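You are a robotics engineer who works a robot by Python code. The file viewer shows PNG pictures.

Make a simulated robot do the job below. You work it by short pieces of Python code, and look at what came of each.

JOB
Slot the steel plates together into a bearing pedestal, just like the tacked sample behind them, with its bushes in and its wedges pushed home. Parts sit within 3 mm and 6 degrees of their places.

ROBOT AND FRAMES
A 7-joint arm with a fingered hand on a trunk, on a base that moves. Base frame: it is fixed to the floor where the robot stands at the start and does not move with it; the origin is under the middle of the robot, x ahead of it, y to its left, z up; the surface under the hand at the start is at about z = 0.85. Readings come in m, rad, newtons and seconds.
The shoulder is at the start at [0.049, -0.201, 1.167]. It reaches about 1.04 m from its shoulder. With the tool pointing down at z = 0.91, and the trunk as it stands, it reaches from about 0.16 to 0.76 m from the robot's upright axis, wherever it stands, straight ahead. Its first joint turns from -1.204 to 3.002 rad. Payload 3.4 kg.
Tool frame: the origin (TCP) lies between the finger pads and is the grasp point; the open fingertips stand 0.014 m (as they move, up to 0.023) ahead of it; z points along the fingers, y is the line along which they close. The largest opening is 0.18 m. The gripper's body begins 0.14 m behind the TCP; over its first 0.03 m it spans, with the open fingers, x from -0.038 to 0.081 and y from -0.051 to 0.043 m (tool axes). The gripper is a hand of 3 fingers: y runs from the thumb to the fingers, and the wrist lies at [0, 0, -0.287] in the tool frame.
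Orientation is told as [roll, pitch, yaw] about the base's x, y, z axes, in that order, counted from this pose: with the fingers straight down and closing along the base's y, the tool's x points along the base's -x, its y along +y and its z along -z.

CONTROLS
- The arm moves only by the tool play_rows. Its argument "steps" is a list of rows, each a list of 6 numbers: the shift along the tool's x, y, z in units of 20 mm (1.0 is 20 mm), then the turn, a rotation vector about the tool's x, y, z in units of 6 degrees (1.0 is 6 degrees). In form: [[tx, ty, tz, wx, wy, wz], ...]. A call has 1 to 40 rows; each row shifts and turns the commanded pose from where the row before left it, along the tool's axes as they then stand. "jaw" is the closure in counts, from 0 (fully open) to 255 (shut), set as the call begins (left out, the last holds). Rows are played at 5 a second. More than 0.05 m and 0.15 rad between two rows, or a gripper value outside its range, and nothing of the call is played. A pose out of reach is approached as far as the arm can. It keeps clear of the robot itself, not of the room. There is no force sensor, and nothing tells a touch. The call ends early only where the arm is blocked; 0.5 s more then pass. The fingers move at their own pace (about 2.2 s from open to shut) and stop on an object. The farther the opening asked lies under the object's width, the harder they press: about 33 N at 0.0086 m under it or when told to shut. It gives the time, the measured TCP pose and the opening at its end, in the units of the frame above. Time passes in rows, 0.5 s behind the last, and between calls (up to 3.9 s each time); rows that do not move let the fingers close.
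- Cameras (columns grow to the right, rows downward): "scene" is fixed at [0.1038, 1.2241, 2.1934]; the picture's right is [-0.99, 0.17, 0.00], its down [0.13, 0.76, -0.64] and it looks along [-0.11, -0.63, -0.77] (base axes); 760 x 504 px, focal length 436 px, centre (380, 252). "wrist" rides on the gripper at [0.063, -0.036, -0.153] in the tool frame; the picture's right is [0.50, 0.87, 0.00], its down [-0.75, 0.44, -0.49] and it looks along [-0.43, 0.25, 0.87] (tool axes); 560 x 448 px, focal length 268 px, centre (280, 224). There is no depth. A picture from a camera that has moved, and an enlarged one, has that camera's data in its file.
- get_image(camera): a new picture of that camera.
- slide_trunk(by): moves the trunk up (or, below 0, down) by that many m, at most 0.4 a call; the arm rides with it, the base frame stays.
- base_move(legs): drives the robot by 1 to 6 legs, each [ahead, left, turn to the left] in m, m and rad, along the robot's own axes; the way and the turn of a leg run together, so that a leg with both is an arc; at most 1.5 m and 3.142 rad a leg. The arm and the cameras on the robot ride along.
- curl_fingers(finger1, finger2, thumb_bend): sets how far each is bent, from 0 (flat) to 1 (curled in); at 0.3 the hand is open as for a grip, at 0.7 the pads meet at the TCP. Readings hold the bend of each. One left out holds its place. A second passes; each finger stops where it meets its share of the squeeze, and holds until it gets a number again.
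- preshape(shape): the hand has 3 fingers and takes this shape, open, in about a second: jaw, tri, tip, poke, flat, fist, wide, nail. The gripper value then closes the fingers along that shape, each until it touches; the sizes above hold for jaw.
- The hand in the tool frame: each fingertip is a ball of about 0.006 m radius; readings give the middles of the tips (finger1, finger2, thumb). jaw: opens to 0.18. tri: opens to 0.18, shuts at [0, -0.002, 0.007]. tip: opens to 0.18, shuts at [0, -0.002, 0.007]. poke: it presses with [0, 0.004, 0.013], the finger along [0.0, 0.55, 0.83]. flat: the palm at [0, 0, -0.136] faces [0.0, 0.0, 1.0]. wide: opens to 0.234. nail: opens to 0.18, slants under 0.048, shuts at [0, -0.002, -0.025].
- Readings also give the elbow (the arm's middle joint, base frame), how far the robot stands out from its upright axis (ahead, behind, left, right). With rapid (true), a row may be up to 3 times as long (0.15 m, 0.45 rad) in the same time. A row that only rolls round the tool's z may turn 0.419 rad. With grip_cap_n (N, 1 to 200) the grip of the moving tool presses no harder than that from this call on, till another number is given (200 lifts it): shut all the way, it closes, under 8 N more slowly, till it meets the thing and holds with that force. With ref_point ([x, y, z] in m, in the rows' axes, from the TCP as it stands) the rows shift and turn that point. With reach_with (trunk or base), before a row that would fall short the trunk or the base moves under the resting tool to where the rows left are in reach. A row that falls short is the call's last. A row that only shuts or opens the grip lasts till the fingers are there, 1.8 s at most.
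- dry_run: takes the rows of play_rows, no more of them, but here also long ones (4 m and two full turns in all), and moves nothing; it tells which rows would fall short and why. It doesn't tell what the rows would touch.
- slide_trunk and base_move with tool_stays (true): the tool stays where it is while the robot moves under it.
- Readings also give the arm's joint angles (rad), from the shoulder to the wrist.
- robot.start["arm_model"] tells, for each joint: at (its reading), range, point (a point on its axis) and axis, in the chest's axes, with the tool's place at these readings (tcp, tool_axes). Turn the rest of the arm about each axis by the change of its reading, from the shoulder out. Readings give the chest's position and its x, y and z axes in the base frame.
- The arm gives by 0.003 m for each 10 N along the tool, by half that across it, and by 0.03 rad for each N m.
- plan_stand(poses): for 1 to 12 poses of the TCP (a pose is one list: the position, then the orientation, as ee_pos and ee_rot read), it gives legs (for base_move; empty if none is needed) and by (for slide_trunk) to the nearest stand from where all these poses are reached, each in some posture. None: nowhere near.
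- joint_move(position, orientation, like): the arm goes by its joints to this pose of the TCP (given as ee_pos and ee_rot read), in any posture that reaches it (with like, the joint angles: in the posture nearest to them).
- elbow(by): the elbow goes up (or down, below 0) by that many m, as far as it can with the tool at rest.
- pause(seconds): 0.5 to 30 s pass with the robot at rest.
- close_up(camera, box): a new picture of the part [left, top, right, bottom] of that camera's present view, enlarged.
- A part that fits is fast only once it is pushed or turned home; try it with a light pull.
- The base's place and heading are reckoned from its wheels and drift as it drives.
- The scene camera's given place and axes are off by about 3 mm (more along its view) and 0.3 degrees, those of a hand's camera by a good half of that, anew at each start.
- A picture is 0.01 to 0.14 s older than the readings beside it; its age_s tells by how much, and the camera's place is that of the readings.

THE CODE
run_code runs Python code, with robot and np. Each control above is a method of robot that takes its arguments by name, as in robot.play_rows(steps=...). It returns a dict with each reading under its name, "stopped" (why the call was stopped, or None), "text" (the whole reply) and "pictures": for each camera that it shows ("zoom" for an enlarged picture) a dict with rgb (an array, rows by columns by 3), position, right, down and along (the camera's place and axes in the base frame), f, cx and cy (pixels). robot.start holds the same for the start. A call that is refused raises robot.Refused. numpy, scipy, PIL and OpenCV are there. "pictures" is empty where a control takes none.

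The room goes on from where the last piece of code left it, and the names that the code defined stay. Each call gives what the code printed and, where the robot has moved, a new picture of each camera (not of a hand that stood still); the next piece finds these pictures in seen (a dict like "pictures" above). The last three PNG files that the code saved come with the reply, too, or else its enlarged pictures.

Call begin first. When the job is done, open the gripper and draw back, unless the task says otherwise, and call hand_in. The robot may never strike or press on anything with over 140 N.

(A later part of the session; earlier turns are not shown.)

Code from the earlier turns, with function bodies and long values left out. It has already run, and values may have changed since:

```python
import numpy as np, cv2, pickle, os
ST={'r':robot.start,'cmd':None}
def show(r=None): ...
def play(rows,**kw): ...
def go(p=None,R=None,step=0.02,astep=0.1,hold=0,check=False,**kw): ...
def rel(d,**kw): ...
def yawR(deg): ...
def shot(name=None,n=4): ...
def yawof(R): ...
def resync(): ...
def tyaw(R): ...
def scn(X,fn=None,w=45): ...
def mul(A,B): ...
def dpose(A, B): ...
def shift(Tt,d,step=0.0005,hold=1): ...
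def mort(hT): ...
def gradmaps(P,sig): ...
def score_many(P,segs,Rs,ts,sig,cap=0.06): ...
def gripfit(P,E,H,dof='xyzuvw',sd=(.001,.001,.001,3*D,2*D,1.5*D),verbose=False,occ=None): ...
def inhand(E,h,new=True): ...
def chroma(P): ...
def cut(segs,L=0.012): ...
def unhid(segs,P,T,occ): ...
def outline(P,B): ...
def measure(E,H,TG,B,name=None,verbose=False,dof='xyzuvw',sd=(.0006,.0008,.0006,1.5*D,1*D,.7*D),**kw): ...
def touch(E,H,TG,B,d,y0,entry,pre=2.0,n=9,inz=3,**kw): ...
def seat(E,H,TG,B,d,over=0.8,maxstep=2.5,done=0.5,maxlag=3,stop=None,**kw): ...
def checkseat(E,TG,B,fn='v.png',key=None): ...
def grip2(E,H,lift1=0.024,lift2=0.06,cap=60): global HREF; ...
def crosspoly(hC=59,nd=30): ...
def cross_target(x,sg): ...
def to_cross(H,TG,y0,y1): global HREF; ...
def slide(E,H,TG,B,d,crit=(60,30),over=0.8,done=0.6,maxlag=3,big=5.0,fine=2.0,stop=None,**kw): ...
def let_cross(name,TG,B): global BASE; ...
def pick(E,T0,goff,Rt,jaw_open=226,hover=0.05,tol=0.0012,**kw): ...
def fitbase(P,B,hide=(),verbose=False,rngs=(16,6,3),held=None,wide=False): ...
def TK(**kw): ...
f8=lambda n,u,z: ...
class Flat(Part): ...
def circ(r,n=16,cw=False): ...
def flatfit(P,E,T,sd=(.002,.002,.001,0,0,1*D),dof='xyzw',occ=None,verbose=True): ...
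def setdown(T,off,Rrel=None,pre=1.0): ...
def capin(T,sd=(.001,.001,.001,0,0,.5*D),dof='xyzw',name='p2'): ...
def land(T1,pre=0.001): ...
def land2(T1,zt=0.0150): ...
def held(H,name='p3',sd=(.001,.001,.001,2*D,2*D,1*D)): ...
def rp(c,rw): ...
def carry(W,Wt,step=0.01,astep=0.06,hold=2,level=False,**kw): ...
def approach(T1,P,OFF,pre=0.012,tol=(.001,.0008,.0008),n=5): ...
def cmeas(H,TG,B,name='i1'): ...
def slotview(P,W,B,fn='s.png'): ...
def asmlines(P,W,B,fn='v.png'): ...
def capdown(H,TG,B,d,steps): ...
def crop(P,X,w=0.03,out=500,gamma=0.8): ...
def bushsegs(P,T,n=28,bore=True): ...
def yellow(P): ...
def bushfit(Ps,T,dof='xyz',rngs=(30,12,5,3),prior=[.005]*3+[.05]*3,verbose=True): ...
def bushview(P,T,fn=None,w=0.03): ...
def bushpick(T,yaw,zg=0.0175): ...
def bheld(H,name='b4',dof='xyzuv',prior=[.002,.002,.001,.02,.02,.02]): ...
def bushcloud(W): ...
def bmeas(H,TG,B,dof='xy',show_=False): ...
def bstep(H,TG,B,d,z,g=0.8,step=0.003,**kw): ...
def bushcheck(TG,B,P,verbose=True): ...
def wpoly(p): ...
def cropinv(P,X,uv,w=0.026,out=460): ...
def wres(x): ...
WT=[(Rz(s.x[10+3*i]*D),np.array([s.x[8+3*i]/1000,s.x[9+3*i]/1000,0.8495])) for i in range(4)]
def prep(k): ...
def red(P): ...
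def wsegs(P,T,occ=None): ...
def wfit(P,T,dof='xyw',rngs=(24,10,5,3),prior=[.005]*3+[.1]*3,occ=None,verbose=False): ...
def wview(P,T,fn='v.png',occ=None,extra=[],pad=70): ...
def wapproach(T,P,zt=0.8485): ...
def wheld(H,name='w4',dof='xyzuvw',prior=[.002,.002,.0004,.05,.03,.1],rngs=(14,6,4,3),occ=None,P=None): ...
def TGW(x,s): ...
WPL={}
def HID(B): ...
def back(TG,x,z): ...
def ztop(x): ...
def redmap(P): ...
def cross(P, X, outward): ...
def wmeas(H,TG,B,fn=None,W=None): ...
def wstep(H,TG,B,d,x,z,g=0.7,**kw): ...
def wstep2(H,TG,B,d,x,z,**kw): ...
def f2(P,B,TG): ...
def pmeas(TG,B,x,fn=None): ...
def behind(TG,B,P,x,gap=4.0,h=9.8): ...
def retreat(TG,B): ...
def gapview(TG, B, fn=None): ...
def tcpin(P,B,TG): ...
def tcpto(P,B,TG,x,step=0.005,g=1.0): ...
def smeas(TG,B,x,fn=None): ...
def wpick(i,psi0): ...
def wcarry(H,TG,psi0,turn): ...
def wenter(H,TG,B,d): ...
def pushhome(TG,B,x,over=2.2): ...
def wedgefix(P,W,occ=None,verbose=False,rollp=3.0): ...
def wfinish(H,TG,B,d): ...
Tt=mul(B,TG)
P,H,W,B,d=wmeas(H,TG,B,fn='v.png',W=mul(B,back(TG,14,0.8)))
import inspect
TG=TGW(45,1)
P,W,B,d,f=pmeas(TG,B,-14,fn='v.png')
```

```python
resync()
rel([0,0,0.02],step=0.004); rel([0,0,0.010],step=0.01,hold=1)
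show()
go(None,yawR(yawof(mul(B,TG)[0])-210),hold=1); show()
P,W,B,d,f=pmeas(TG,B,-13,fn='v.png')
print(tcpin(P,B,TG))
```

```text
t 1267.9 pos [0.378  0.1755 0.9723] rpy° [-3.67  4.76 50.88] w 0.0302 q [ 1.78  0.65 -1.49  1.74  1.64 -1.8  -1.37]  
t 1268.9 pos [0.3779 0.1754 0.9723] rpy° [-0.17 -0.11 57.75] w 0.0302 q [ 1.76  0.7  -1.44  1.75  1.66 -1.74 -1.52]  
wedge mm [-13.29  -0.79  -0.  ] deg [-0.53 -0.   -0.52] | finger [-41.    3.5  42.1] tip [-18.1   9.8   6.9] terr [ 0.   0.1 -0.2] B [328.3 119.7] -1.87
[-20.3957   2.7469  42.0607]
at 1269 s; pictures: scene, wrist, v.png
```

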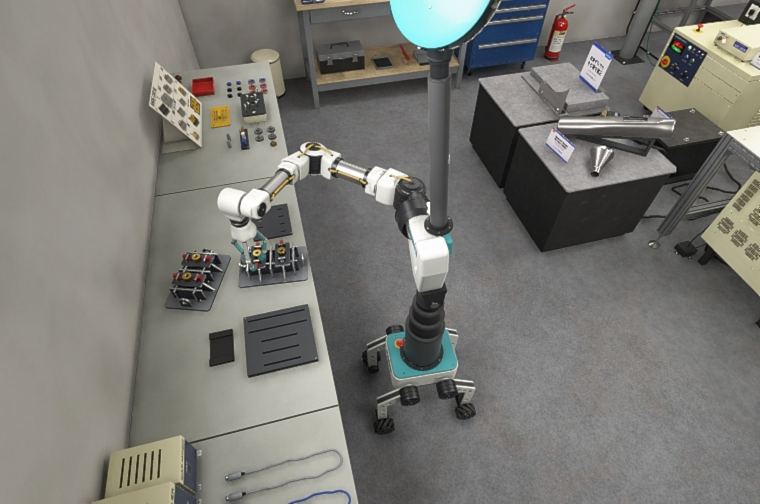

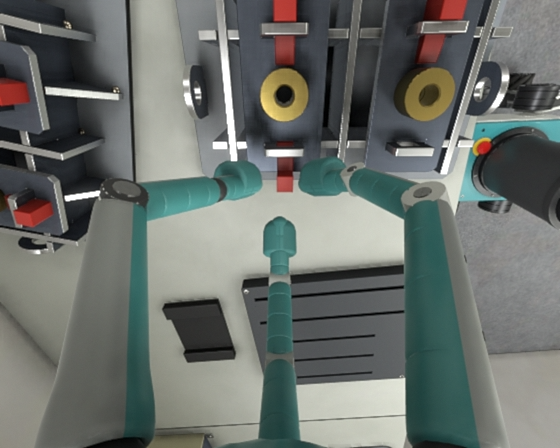

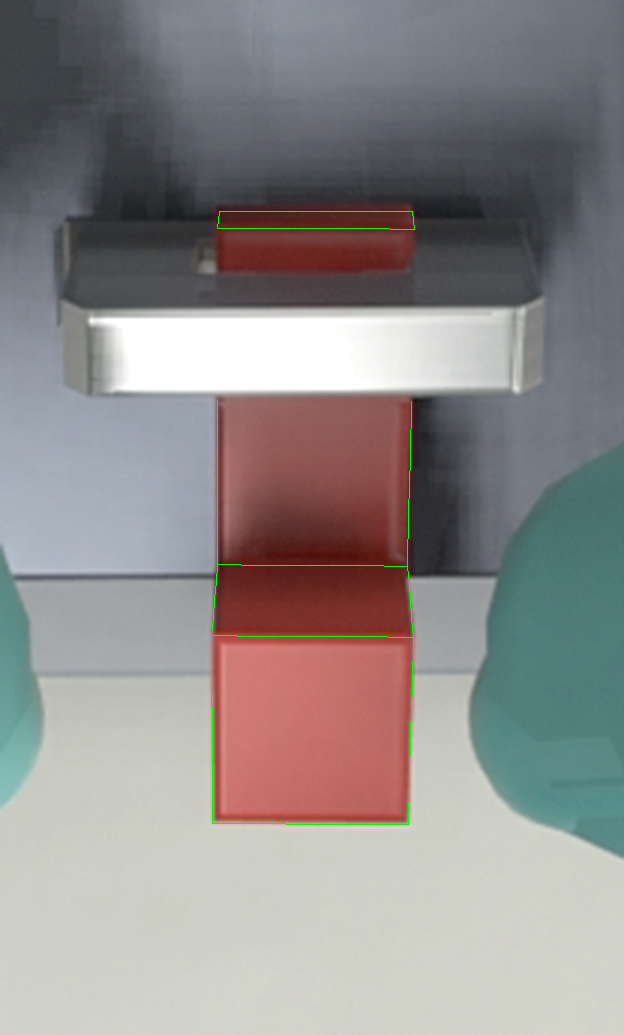

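```python
r=play([[0]*6]*4,jaw=145,grip_cap_n=200)
P,W,B,d,f=pmeas(TG,B,-13.3)
P,W,B,d,f=behind(TG,B,P,d[0][0],h=9.0)
wview(P,W,'v.png',pad=90)
```

```text
wedge mm [-13.25  -0.79  -0.  ] deg [-0.5  -0.   -0.56] | finger [-65.1   2.6  42.2] tip [-38.2  22.6   6.6] terr [ 0.   0.3 -0.2] B [328.5 119.6] -1.89
wedge mm [-13.83  -0.65  -0.  ] deg [-0.16 -0.   -1.  ] | finger [-34.5   0.5  10. ] tip [-38.2  22.6   6.6] terr [-0.5 -0.6 -1. ] B [328.8 118.8] -1.94
wedge mm [-13.84  -0.65  -0.  ] deg [-0.22 -0.   -0.9 ] | finger [-33.7   0.5   9.6] tip [-38.2  22.6   6.6] terr [ 0.6  0.  -1.5] B [327.3 118.8] -1.85
at 1274 s; pictures: scene, wrist, v.png
```

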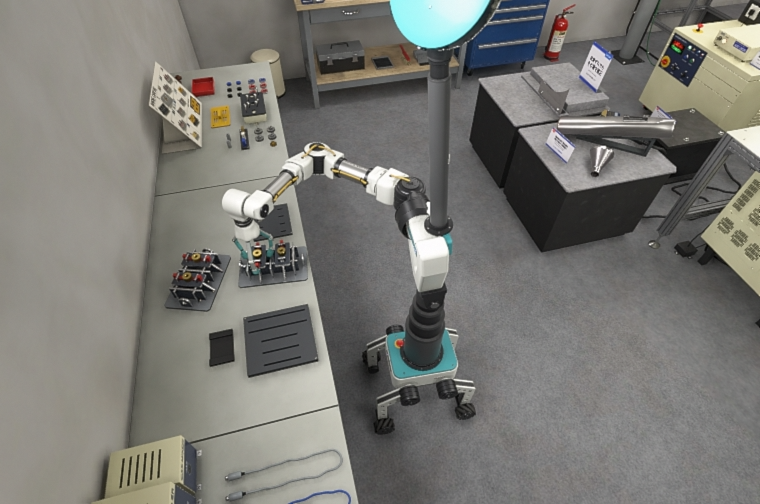

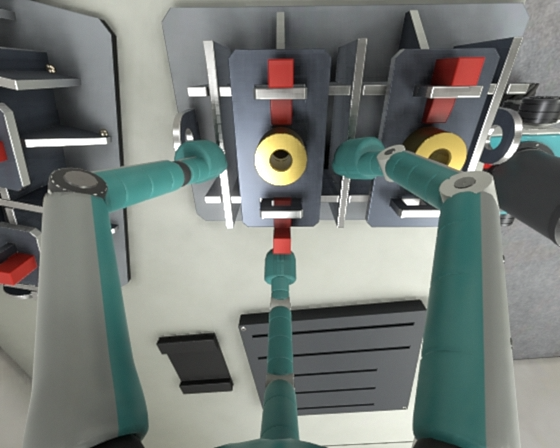

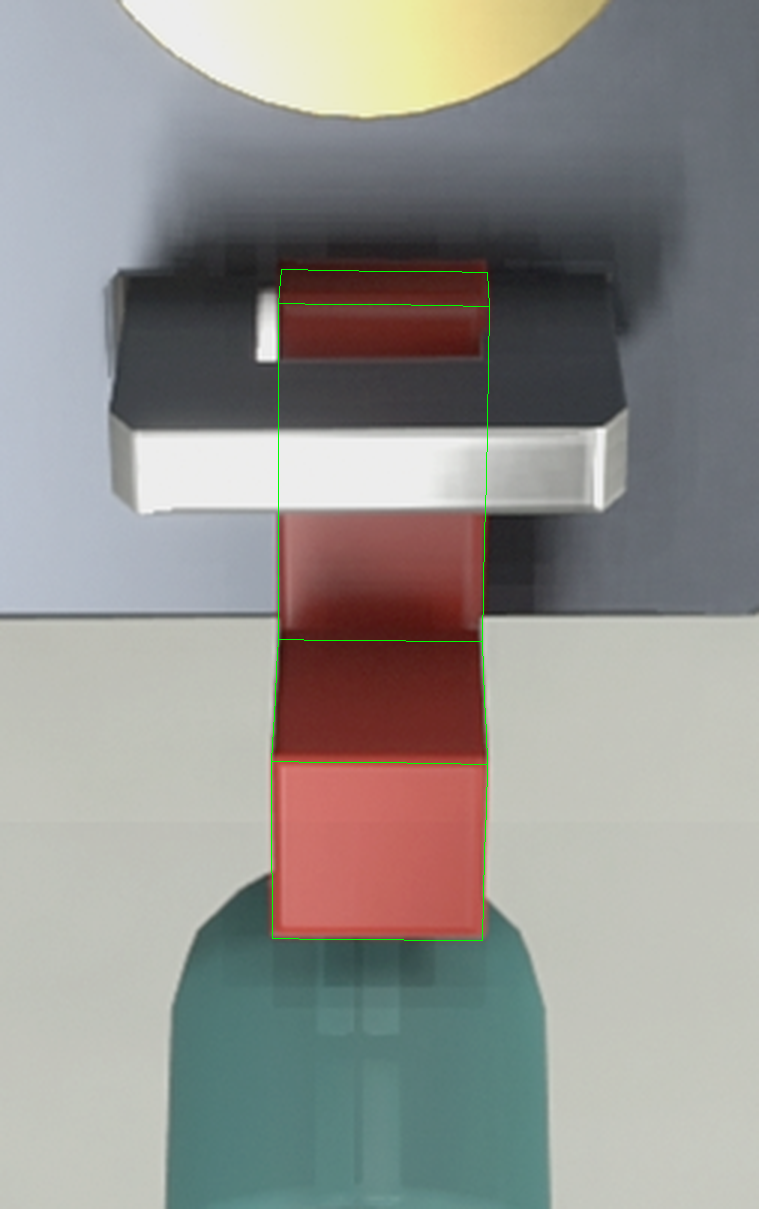

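```python
for i in range(3):
    shift(mul(B,TG),[2.0,(d[0][1]-f[1])*.3,(9.0-f[2])*.4],step=0.001,hold=2); P,W,B,d,f=pmeas(TG,B,d[0][0])
    print('   finger-wedge %.1f'%(f[0]-d[0][0]))
    if f[0]-d[0][0]>-16.2: break
wview(P,W,'v.png',pad=90)
```

```text
wedge mm [-13.87  -0.64  -0.  ] deg [-0.22 -0.   -0.86] | finger [-31.9  -0.1   8.9] tip [-38.2  22.6   6.6] terr [-0.4 -0.4 -1.6] B [327.9 120. ] -1.82
   finger-wedge -18.0
wedge mm [-13.9   -0.64  -0.  ] deg [-0.23 -0.   -0.92] | finger [-31.    0.1   8.4] tip [-38.2  22.6   6.6] terr [ 0.2  1.1 -2.7] B [328.2 120.7] -1.98
   finger-wedge -17.1
wedge mm [-13.04  -0.56  -0.  ] deg [-0.34 -0.   -0.93] | finger [-30.   -0.3   9.3] tip [-39.   23.1   7. ] terr [ 1.6  1.2 -1.5] B [327.4 119. ] -1.97
   finger-wedge -17.0
at 1278 s; pictures: scene, wrist, v.png
```

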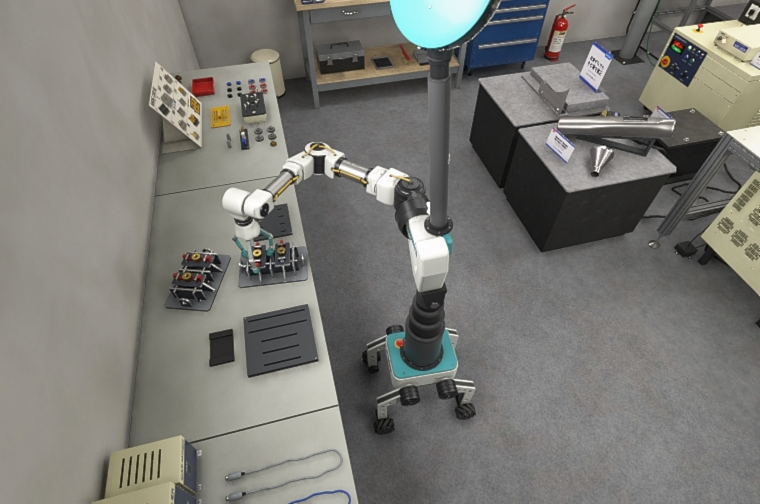

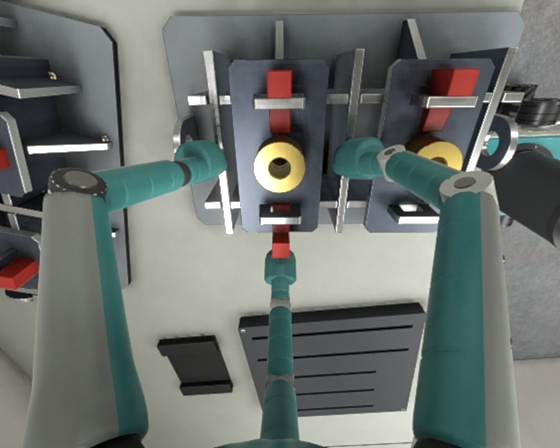

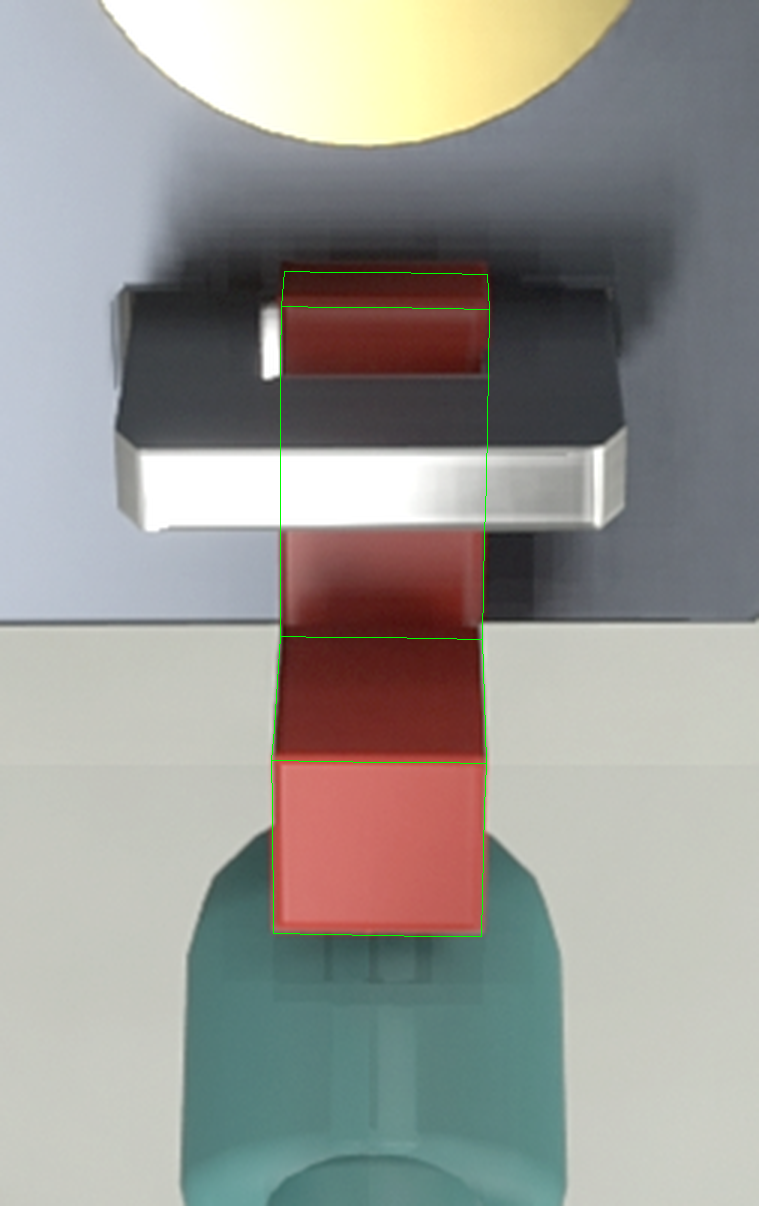

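```python
shift(mul(B,TG),[1.2,0,0],step=0.0006,hold=2); P,W,B,d,f=pmeas(TG,B,d[0][0])
print('   finger-wedge %.1f'%(f[0]-d[0][0]))
wview(P,W,'v.png',pad=90)
```

```text
wedge mm [-11.86  -0.69   0.  ] deg [-0.65  0.    0.22] | finger [-28.7  -0.7   8.8] tip [-39.   23.1   7. ] terr [-0.3  2.2 -2.7] B [326.3 118.6] -1.98
   finger-wedge -16.9
at 1279 s; pictures: scene, wrist, v.png
```

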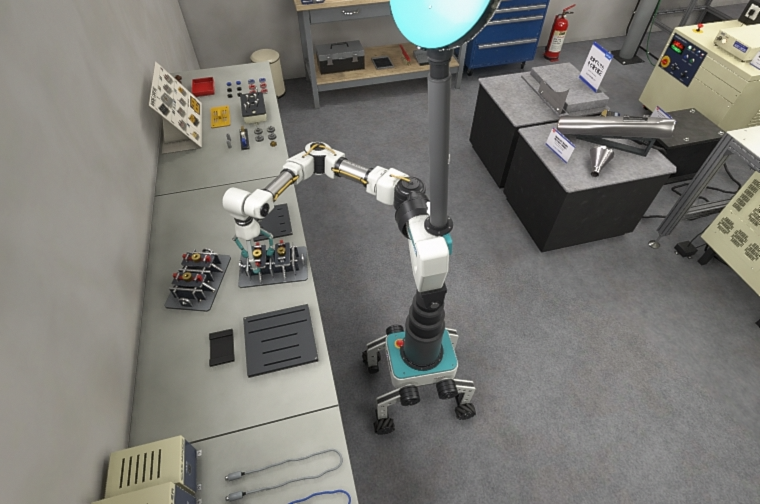

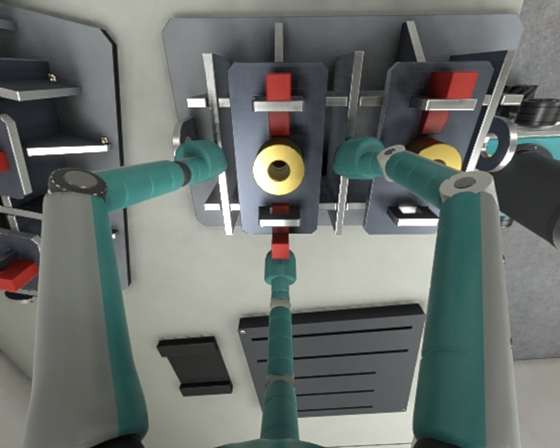

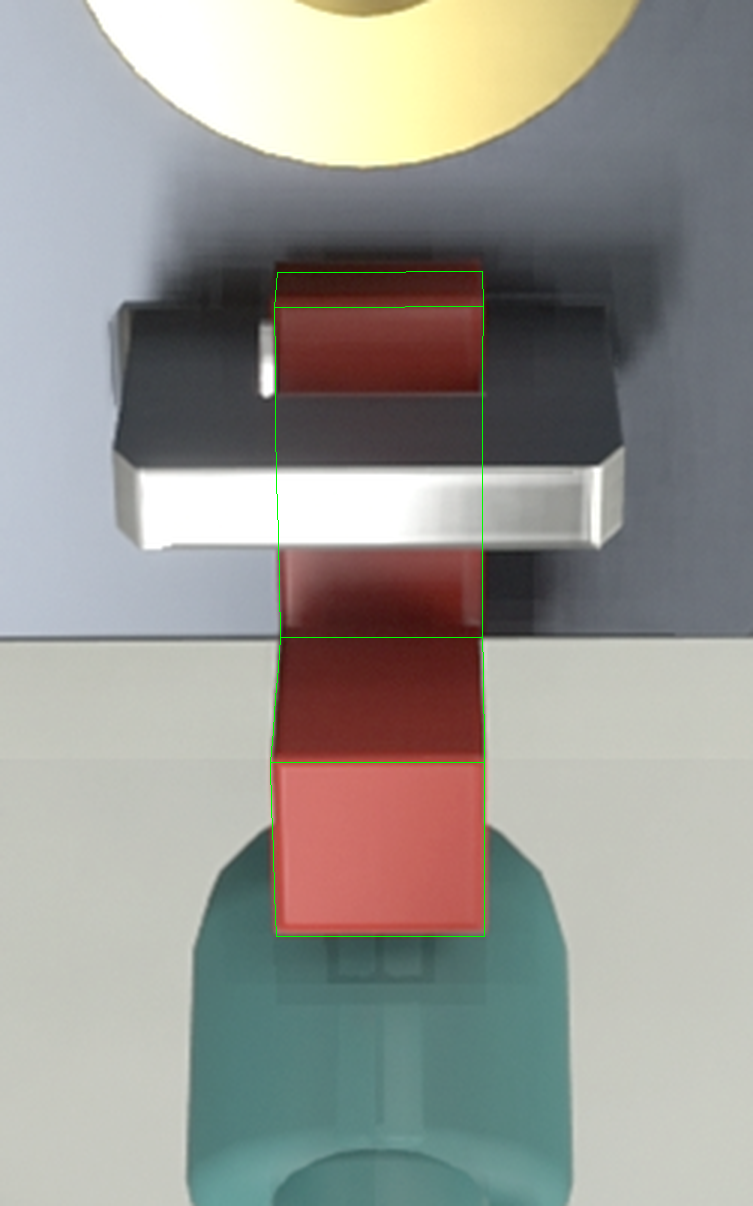

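```python
over=2.2
for i in range(8):
    need=(-17.3+over)-f[0]
    if need<0.7 or (d[0][0]>-0.75 and f[0]>-16.6): break
    x0=d[0][0]
    shift(mul(B,TG),[min(need,3.0),-f[1]*.4,(9.8-f[2])*.4],step=0.001,hold=2); P,W,B,d,f=pmeas(TG,B,d[0][0])
    if d[0][0]<-2 and d[0][0]-x0<0.7: print('not following'); break
wview(P,W,'v.png',pad=90)
```

```text
wedge mm [-8.7  -0.44 -0.  ] deg [-0.52  0.    1.03] | finger [-25.6  -0.6   8.8] tip [-39.   23.1   7. ] terr [ 0.3  0.9 -2. ] B [329.3 119. ] -1.97
wedge mm [-5.14 -0.32 -0.  ] deg [0.14 0.   0.66] | finger [-22.1  -0.6  10.6] tip [-39.   23.1   7. ] terr [-0.   0.7 -1.8] B [328.1 118.9] -1.99
wedge mm [-3.36 -0.08 -0.  ] deg [ 0.22 -0.   -0.31] | finger [-20.2   0.5   9.6] tip [-39.   23.1   7. ] terr [ 0.3  2.  -1. ] B [327.6 119.4] -1.97
wedge mm [-0.84 -0.45 -0.  ] deg [-0.3  -0.    0.11] | finger [-16.4   0.6  11.3] tip [-40.   22.4   6. ] terr [-1.   0.4  0.1] B [328.5 119.5] -1.96
wedge mm [-0.77 -0.35 -0.  ] deg [-0.48 -0.    0.05] | finger [-16.7   0.9  10. ] tip [-40.   22.4   6. ] terr [ 0.7  0.7 -1.2] B [327.5 119.3] -1.88
wedge mm [-0.78 -0.37 -0.  ] deg [-0.64 -0.    0.15] | finger [-15.7   0.8   8.9] tip [-40.   22.4   6. ] terr [ 0.4  1.8 -1.9] B [329.3 119.5] -1.9
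at 1286 s; pictures: scene, wrist, v.png
```

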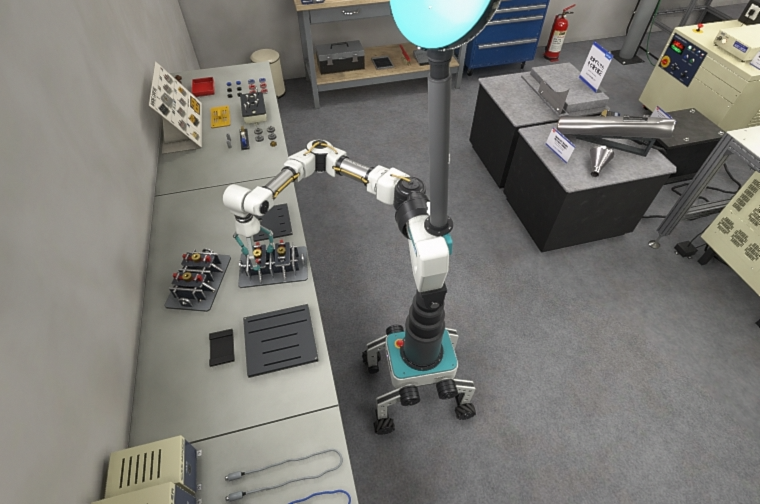

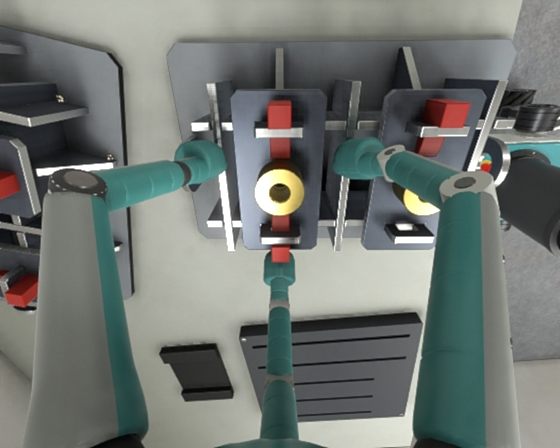

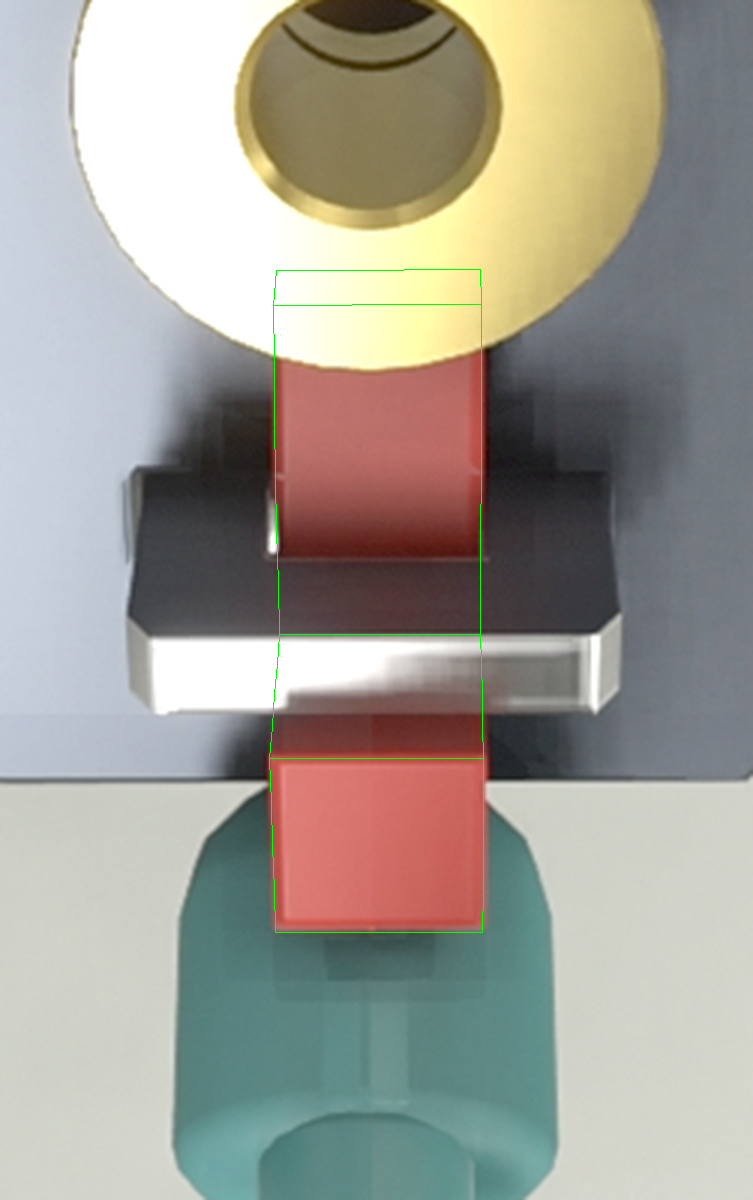

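```python
retreat(TG,B)
P,B,a=gapview(TG,B,'g.png')
```

```text
camera over gap [  2.5   1.1 207.2]
at 1290 s; pictures: scene, wrist, g.png
```

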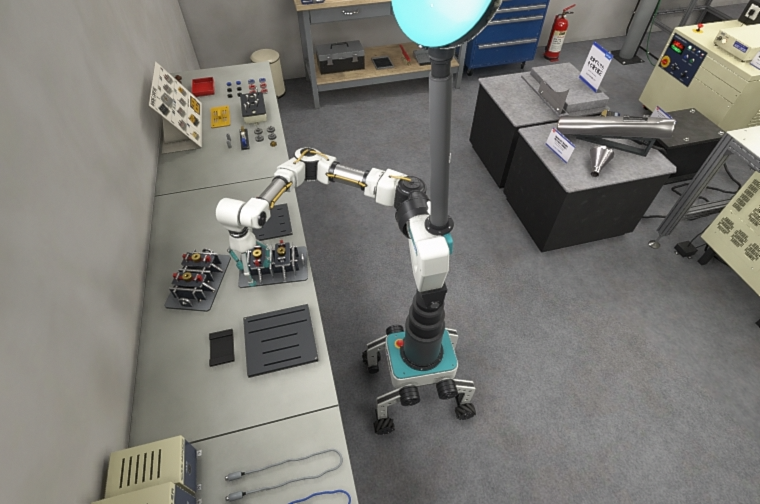

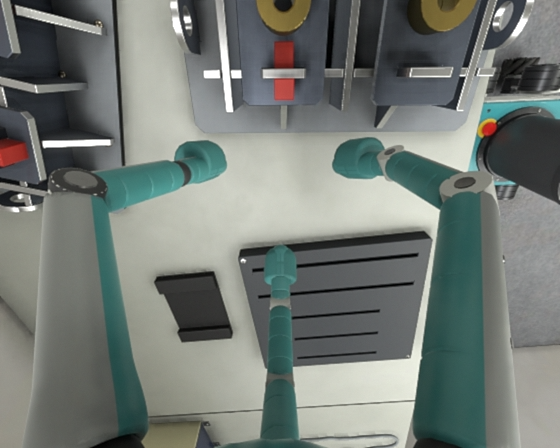

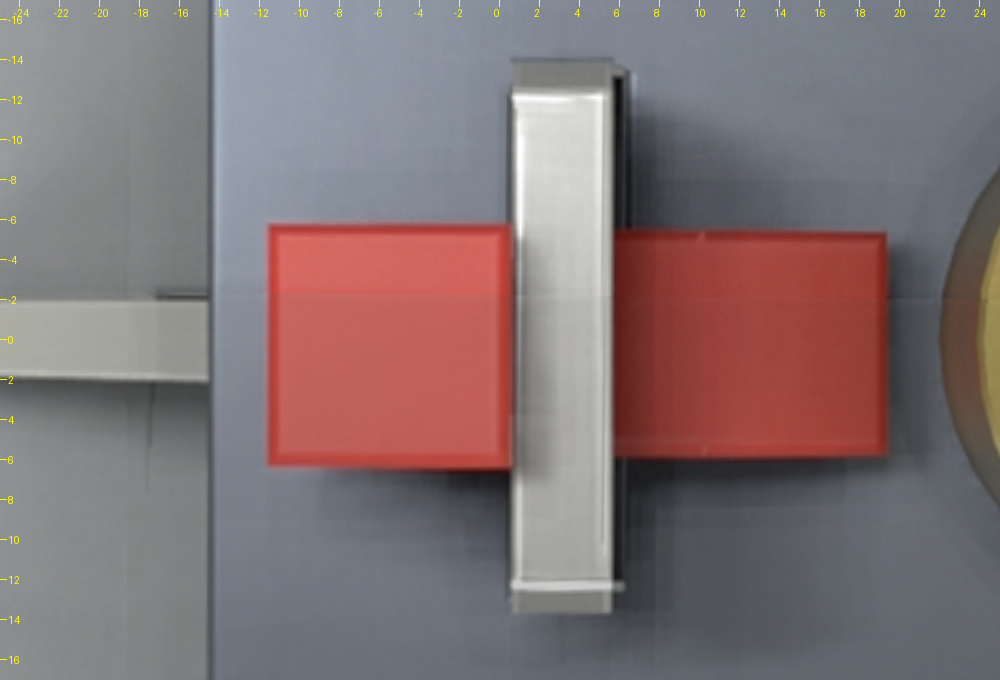

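```python
WPL['A+']=WPL['A-'].__class__ and TG if not isinstance(WPL['A-'],tuple) or len(WPL['A-'])==2 and isinstance(WPL['A-'][0],np.ndarray) and WPL['A-'][0].shape==(3,3) else (WPL['A-'][0],TG)
print({k:(type(v),np.shape(v[0]),v[1]) for k,v in WPL.items()})
psi0=tyaw(ST['cmd'][1]); print(psi0, WT[3][1], yawof(WT[3][0]))
assert 50<psi0<65
P,W,H,psi=wpick(3,psi0)
```

```text
{'A-': (<class 'tuple'>, (3, 3), array([ 0.045, -0.038,  0.065])), 'B-': (<class 'tuple'>, (3, 3), array([-0.045, -0.038,  0.065])), 'A+': (<class 'tuple'>, (3, 3), array([0.045, 0.038, 0.065]))}
58.02249477380173 [ 0.394  -0.2711  0.8495] -9.005222989354392
t 1299.6 pos [ 0.3852 -0.2695  0.9223] rpy° [  0.    -0.29 141.06] w 0.0417 q [ 1.7   1.02 -1.51  1.02  1.54 -1.66  2.24]  
fit d(mm) [-0.01 -0.    0.  ] turn° [0.   0.   0.02] n [103, 24] inl 0.88 med 0.36
[ 0.3916 -0.272   0.8485] -8.873152118085354
wedge in tool mm [ -0.37   0.17 -16.04] deg [-0.12 -0.15  0.07]
wedge in tool mm [-0.66 -1.11  0.52] deg [-0.13 -0.1   0.11]
wedge in tool mm [ 0.51 -0.32 -1.39] deg [-0.1  -0.12  0.07]
wedge in tool mm [-0.58 -0.23 -0.64] deg [-0.21 -0.23  0.14]
wedge in hand mm [-0.06  0.19 -0.64] deg [-0.21 -0.23 -0.38] [[9.7, 6.1, 7.1], [-5.7, 4.3, 5.7], [-0.3, -11.5, 6.9]]
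   fix: n blade 19 n head 15 width 11.96 back 5
mm [-0.01  0.47 -0.64] deg [ 0.69 -0.23 -1.04]
at 1309 s; pictures: scene, wrist, v.png
```

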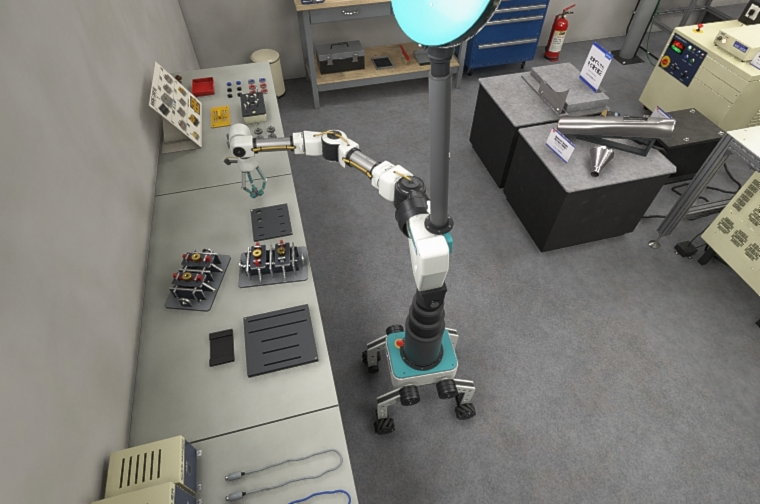

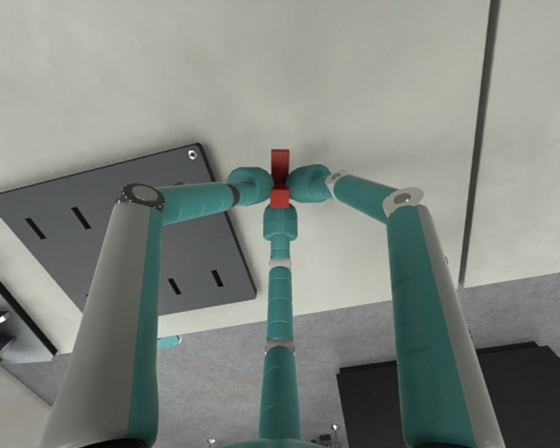

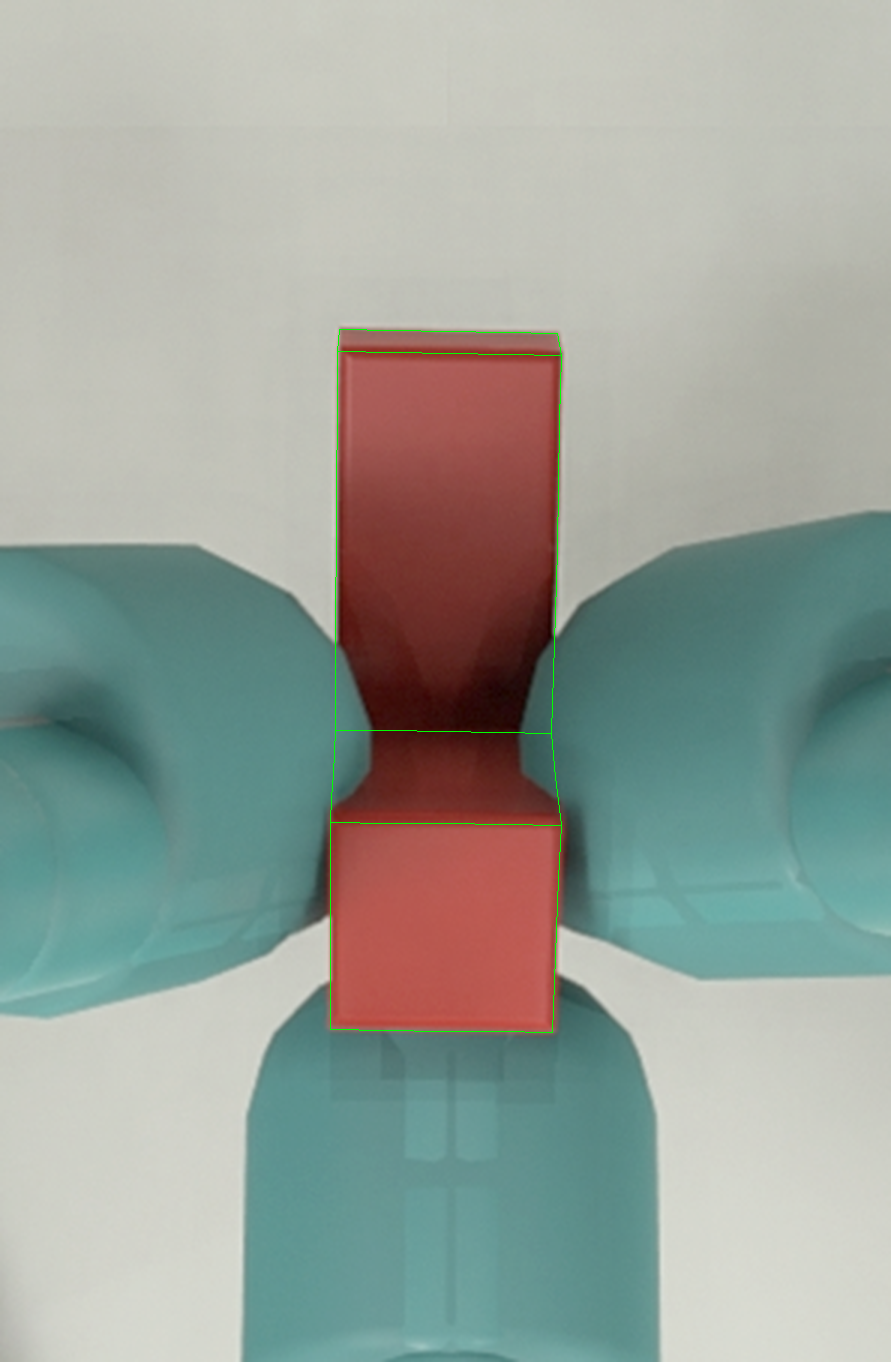

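```python
TG=TGW(-45,1)
print(psi)
P,H,W,B,d,psi=wcarry(H,TG,psi,360)
```

```text
-219.0052229893544
-219.0052229893544 59.04763620805459
t 1321.1 pos [0.2824 0.1926 0.97  ] rpy° [ 0.    0.23 58.73] w 0.0095 q [ 1.71  0.82 -1.38  2.09  1.71 -1.75 -1.31]  
   fix: n blade 19 n head 15 width 12.12 back 5
   wedge-seat mm [-25.09  -1.8   25.57] deg [ 1.88 -0.54 -0.67] tip side -2.14 | in hand mm [ 0.37  0.89 -0.63] deg [ 1.71 -0.24 -1.27] terr [-1.8 -0.6 -3.2]
   fix: n blade 19 n head 15 width 12.24 back 5
   wedge-seat mm [-24.26   1.1    8.45] deg [ 1.63 -0.47  0.04] tip side 1.02 | in hand mm [ 0.39  0.84 -0.63] deg [ 1.52 -0.24 -1.06] terr [ 0.  -1.4 -3.2]
   fix: n blade 19 n head 15 width 12.26 back 5
   wedge-seat mm [-23.8    0.42   3.86] deg [ 1.65 -0.48  0.05] tip side 0.35 | in hand mm [ 0.38  0.85 -0.63] deg [ 1.56 -0.24 -1.07] terr [ 0.5 -2.9 -2.7]
at 1325 s; pictures: scene, wrist, v.png
```

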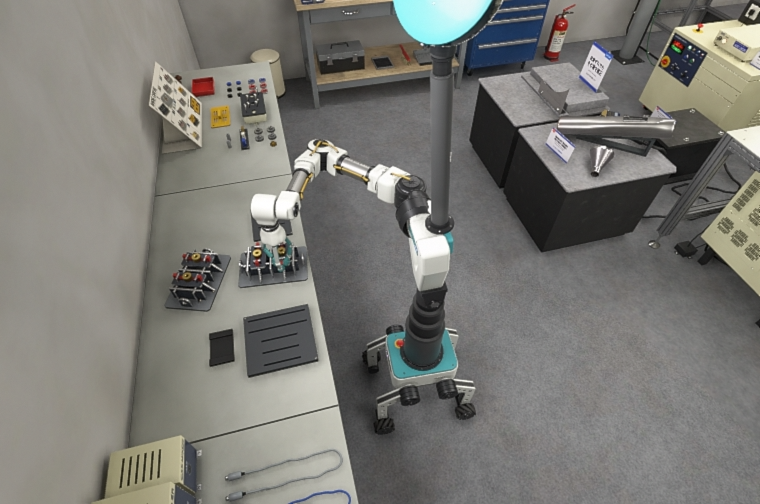

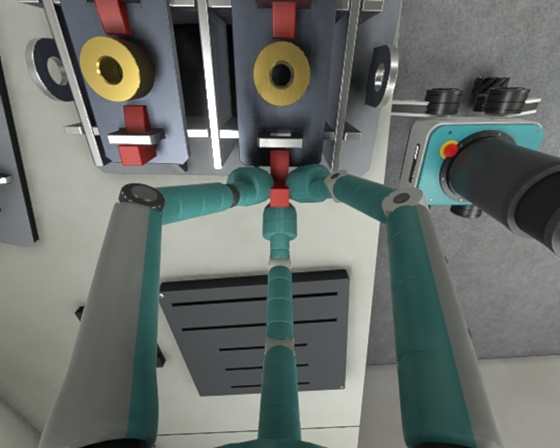

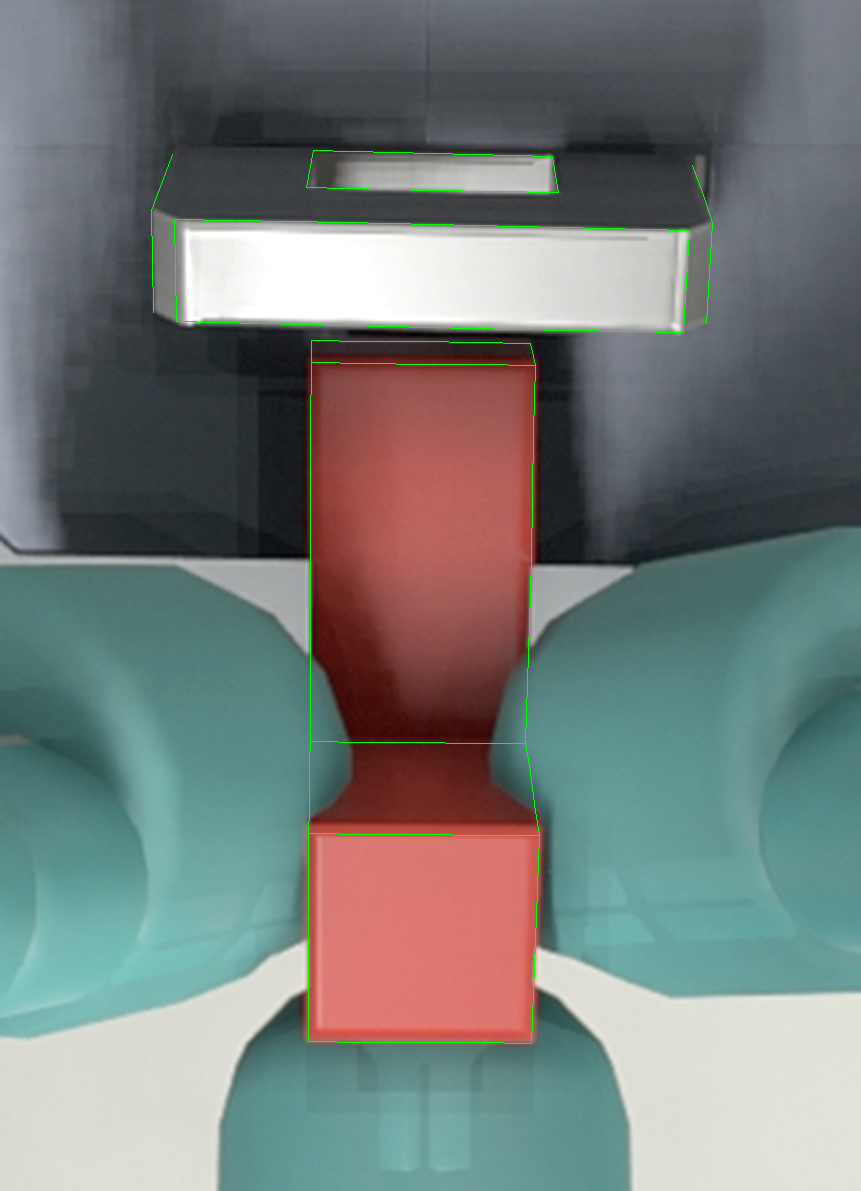

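```python
P,H,W,B,d=wstep(H,TG,B,d,-21.8,2.6,g=0.6)
for i in range(4):
    if abs(d[2])<0.35 and abs(d[0][2]-2.6)<0.7: break
    P,H,W,B,d=wstep(H,TG,B,d,-21.5,2.6,g=0.55)
H0=H
for x,z in((-18.5,2.6),(-15.5,2.6)):
    P,H,W,B,d=wstep(H,TG,B,d,x,z,g=0.5,fn='v.png')
    e=dpose(H,H0)
    if abs(e[0][0])>1.0 or abs(e[1][2])>2.5: print('caught?'); break
```

```text
fix: n blade 17 n head 15 width 12.26 back 5
   wedge-seat mm [-20.92   0.53   2.09] deg [ 1.78 -0.46  0.14] tip side 0.49 | in hand mm [ 0.34  0.87 -0.64] deg [ 1.71 -0.24 -0.97] terr [ 0.4 -3.2 -2.7]
   fix: n blade 19 n head 15 width 12.26 back 5
   wedge-seat mm [-21.98   0.97   3.78] deg [ 1.81 -0.46  0.33] tip side 0.99 | in hand mm [ 0.41  0.94 -0.63] deg [ 1.74 -0.25 -0.78] terr [ 1.1 -2.2 -1.4]
   fix: n blade 18 n head 15 width 12.25 back 5
   wedge-seat mm [-21.48   0.4    2.1 ] deg [ 1.74 -0.45  0.11] tip side 0.35 | in hand mm [ 0.55  1.05 -0.63] deg [ 1.68 -0.24 -1.  ] terr [ 0.4 -1.2 -1.9]
   fix: n blade 19 n head 15 width 12.25 back 5
   wedge-seat mm [-21.52  -0.34   2.69] deg [ 1.69 -0.48  0.16] tip side -0.37 | in hand mm [ 0.56  1.02 -0.63] deg [ 1.61 -0.24 -0.95] terr [-0.5 -0.6 -2.4]
   fix: n blade 18 n head 15 width 12.25 back 5
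   wedge-seat mm [-21.52  -0.33   2.7 ] deg [ 1.76 -0.48  0.13] tip side -0.37 | in hand mm [ 0.54  1.03 -0.63] deg [ 1.66 -0.24 -0.99] terr [-0.7 -0.5 -2.3]
   fix: n blade 14 n head 15 width 12.25 back 5
   wedge-seat mm [-18.47  -0.12   2.93] deg [ 1.9  -0.47 -0.02] tip side -0.23 | in hand mm [ 0.57  1.09 -0.63] deg [ 1.79 -0.24 -1.12] terr [-0.9 -1.9 -2.8]
   fix: n blade 10 n head 15 width 12.24 back 5
   wedge-seat mm [-15.79   0.12   2.55] deg [ 1.93 -0.45 -0.13] tip side -0.02 | in hand mm [ 0.61  1.08 -0.62] deg [ 1.84 -0.24 -1.23] terr [ 0.6 -1.  -1.5]
at 1333 s; pictures: scene, wrist, v.png
```

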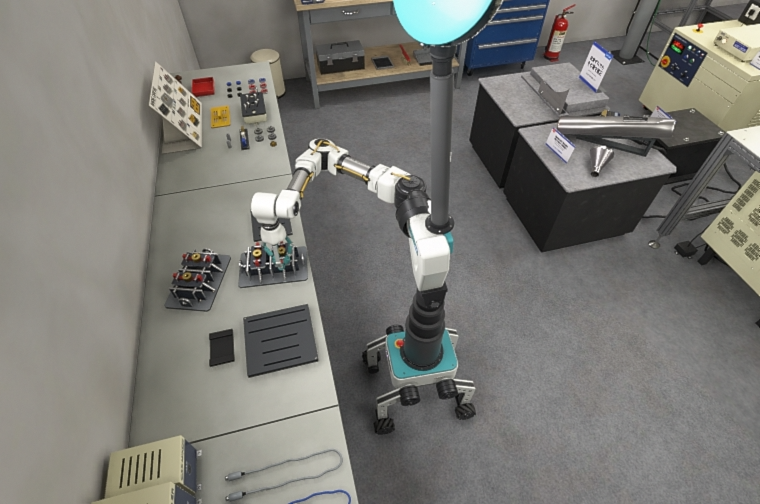

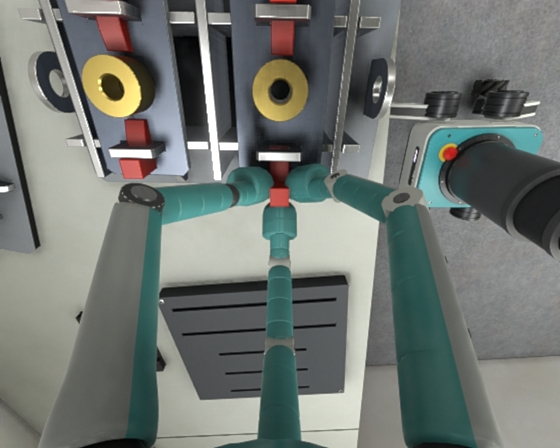

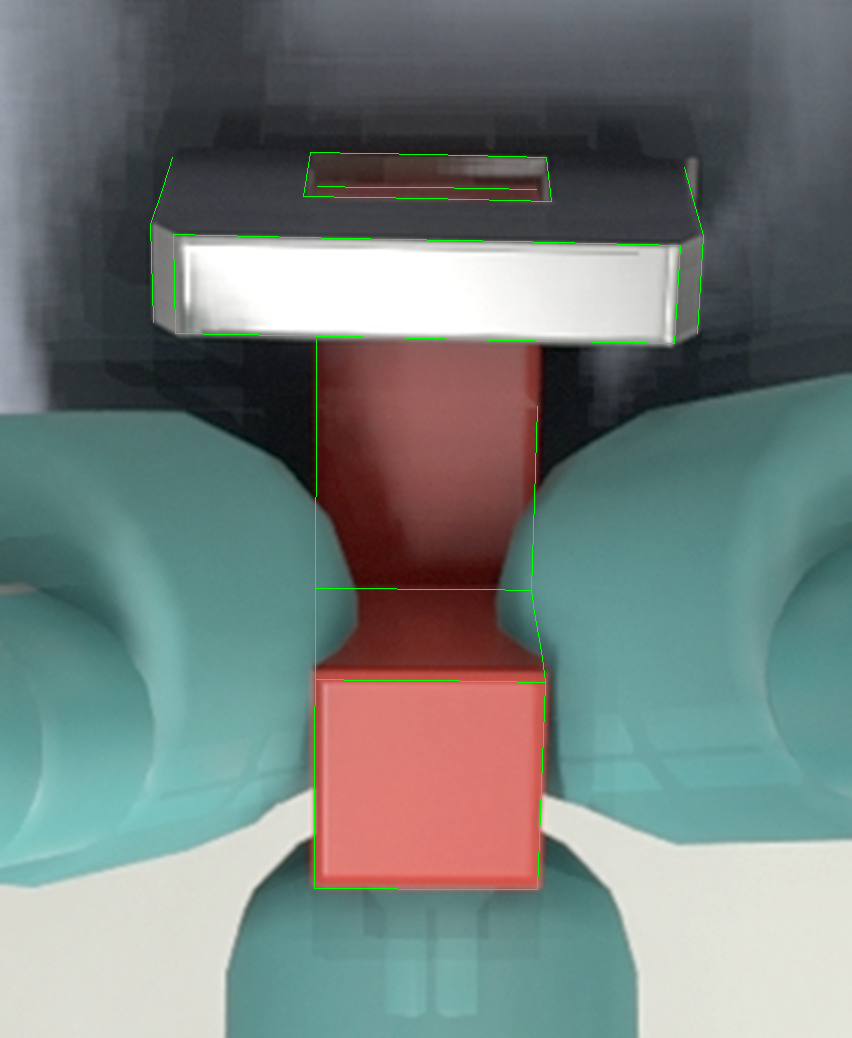

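```python
for x,z in((-13.0,2.6),(-10.8,2.4)):
    P,H,W,B,d=wstep2(H,TG,B,d,x,z,fn='v.png')
    e=dpose(H,H0)
    if abs(e[0][0])>1.0 or abs(e[1][2])>2.5: print('caught?'); break
```

```text
fix: n blade 4 n head 15 width 12.21 back 5
   wedge-seat mm [-12.18   0.33   1.98] deg [ 2.18 -0.43 -0.03] tip side 0.20 | in hand mm [ 0.74  1.18 -0.62] deg [ 2.06 -0.24 -1.13] terr [ 0.7 -0.9 -2.1]
   fix: n blade 4 n head 15 width 12.18 back 5
   wedge-seat mm [-12.21  -0.15   2.22] deg [ 1.9  -0.43  0.38] tip side -0.11 | in hand mm [ 0.9   1.15 -0.61] deg [ 1.78 -0.25 -0.72] terr [ 0.4  0.6 -2.3]
at 1335 s; pictures: scene, wrist, v.png
```

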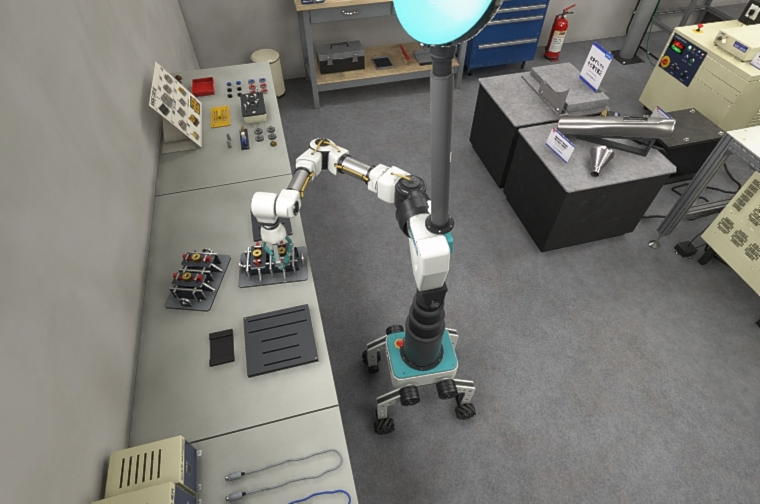

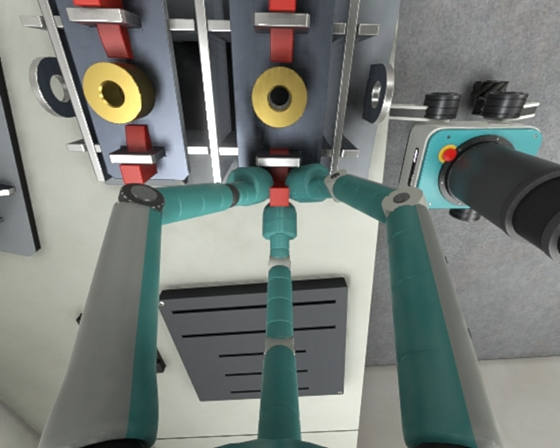

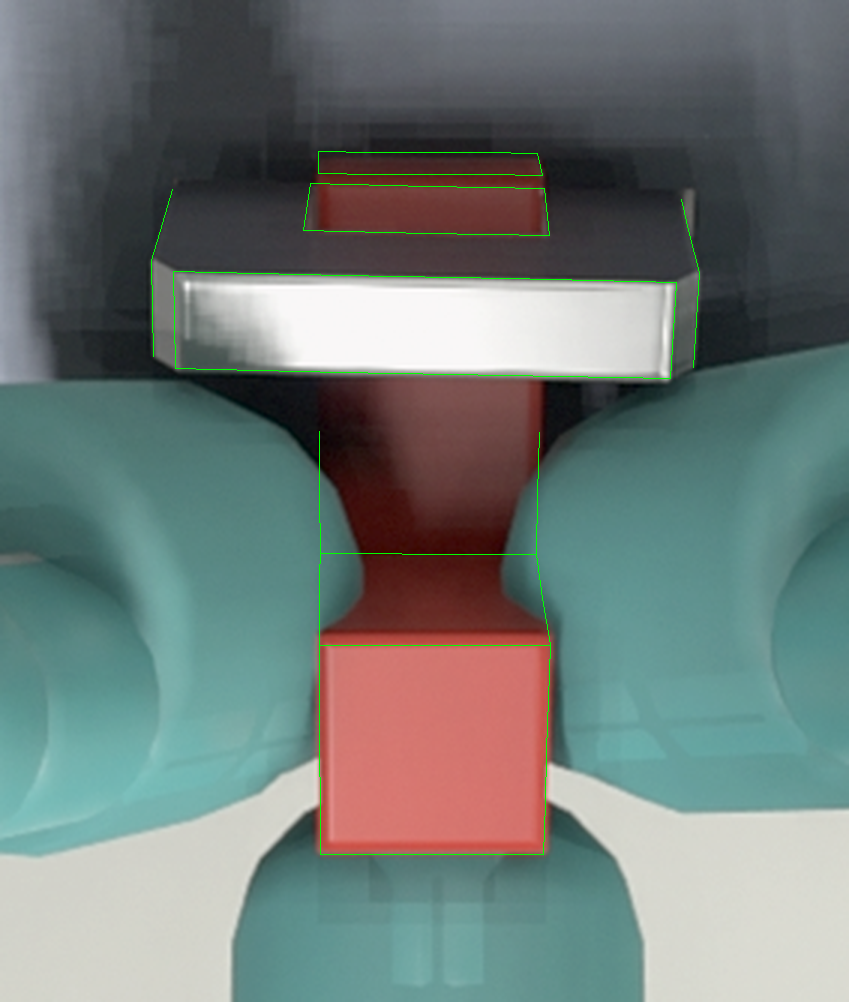

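```python
print(ST['r']['fingertips'])
P,H,W,B,d=wstep2(H,TG,B,d,-10.3,1.8,fn='v.png')
print(ST['r']['fingertips'])
```

```text
[[0.009, 0.005, 0.0073], [-0.0062, 0.0021, 0.0049], [-0.0003, -0.0117, 0.0073]]
   fix: n blade 6 n head 15 width 12.17 back 5
   wedge-seat mm [-10.07   0.03   2.09] deg [ 2.14 -0.42  0.24] tip side 0.00 | in hand mm [ 1.1   1.23 -0.61] deg [ 2.05 -0.25 -0.88] terr [ 0.2 -0.3 -1.8]
[[0.009, 0.005, 0.0073], [-0.0048, 0.0023, 0.0055], [-0.0003, -0.0117, 0.0073]]
at 1336 s; pictures: scene, wrist, v.png
```

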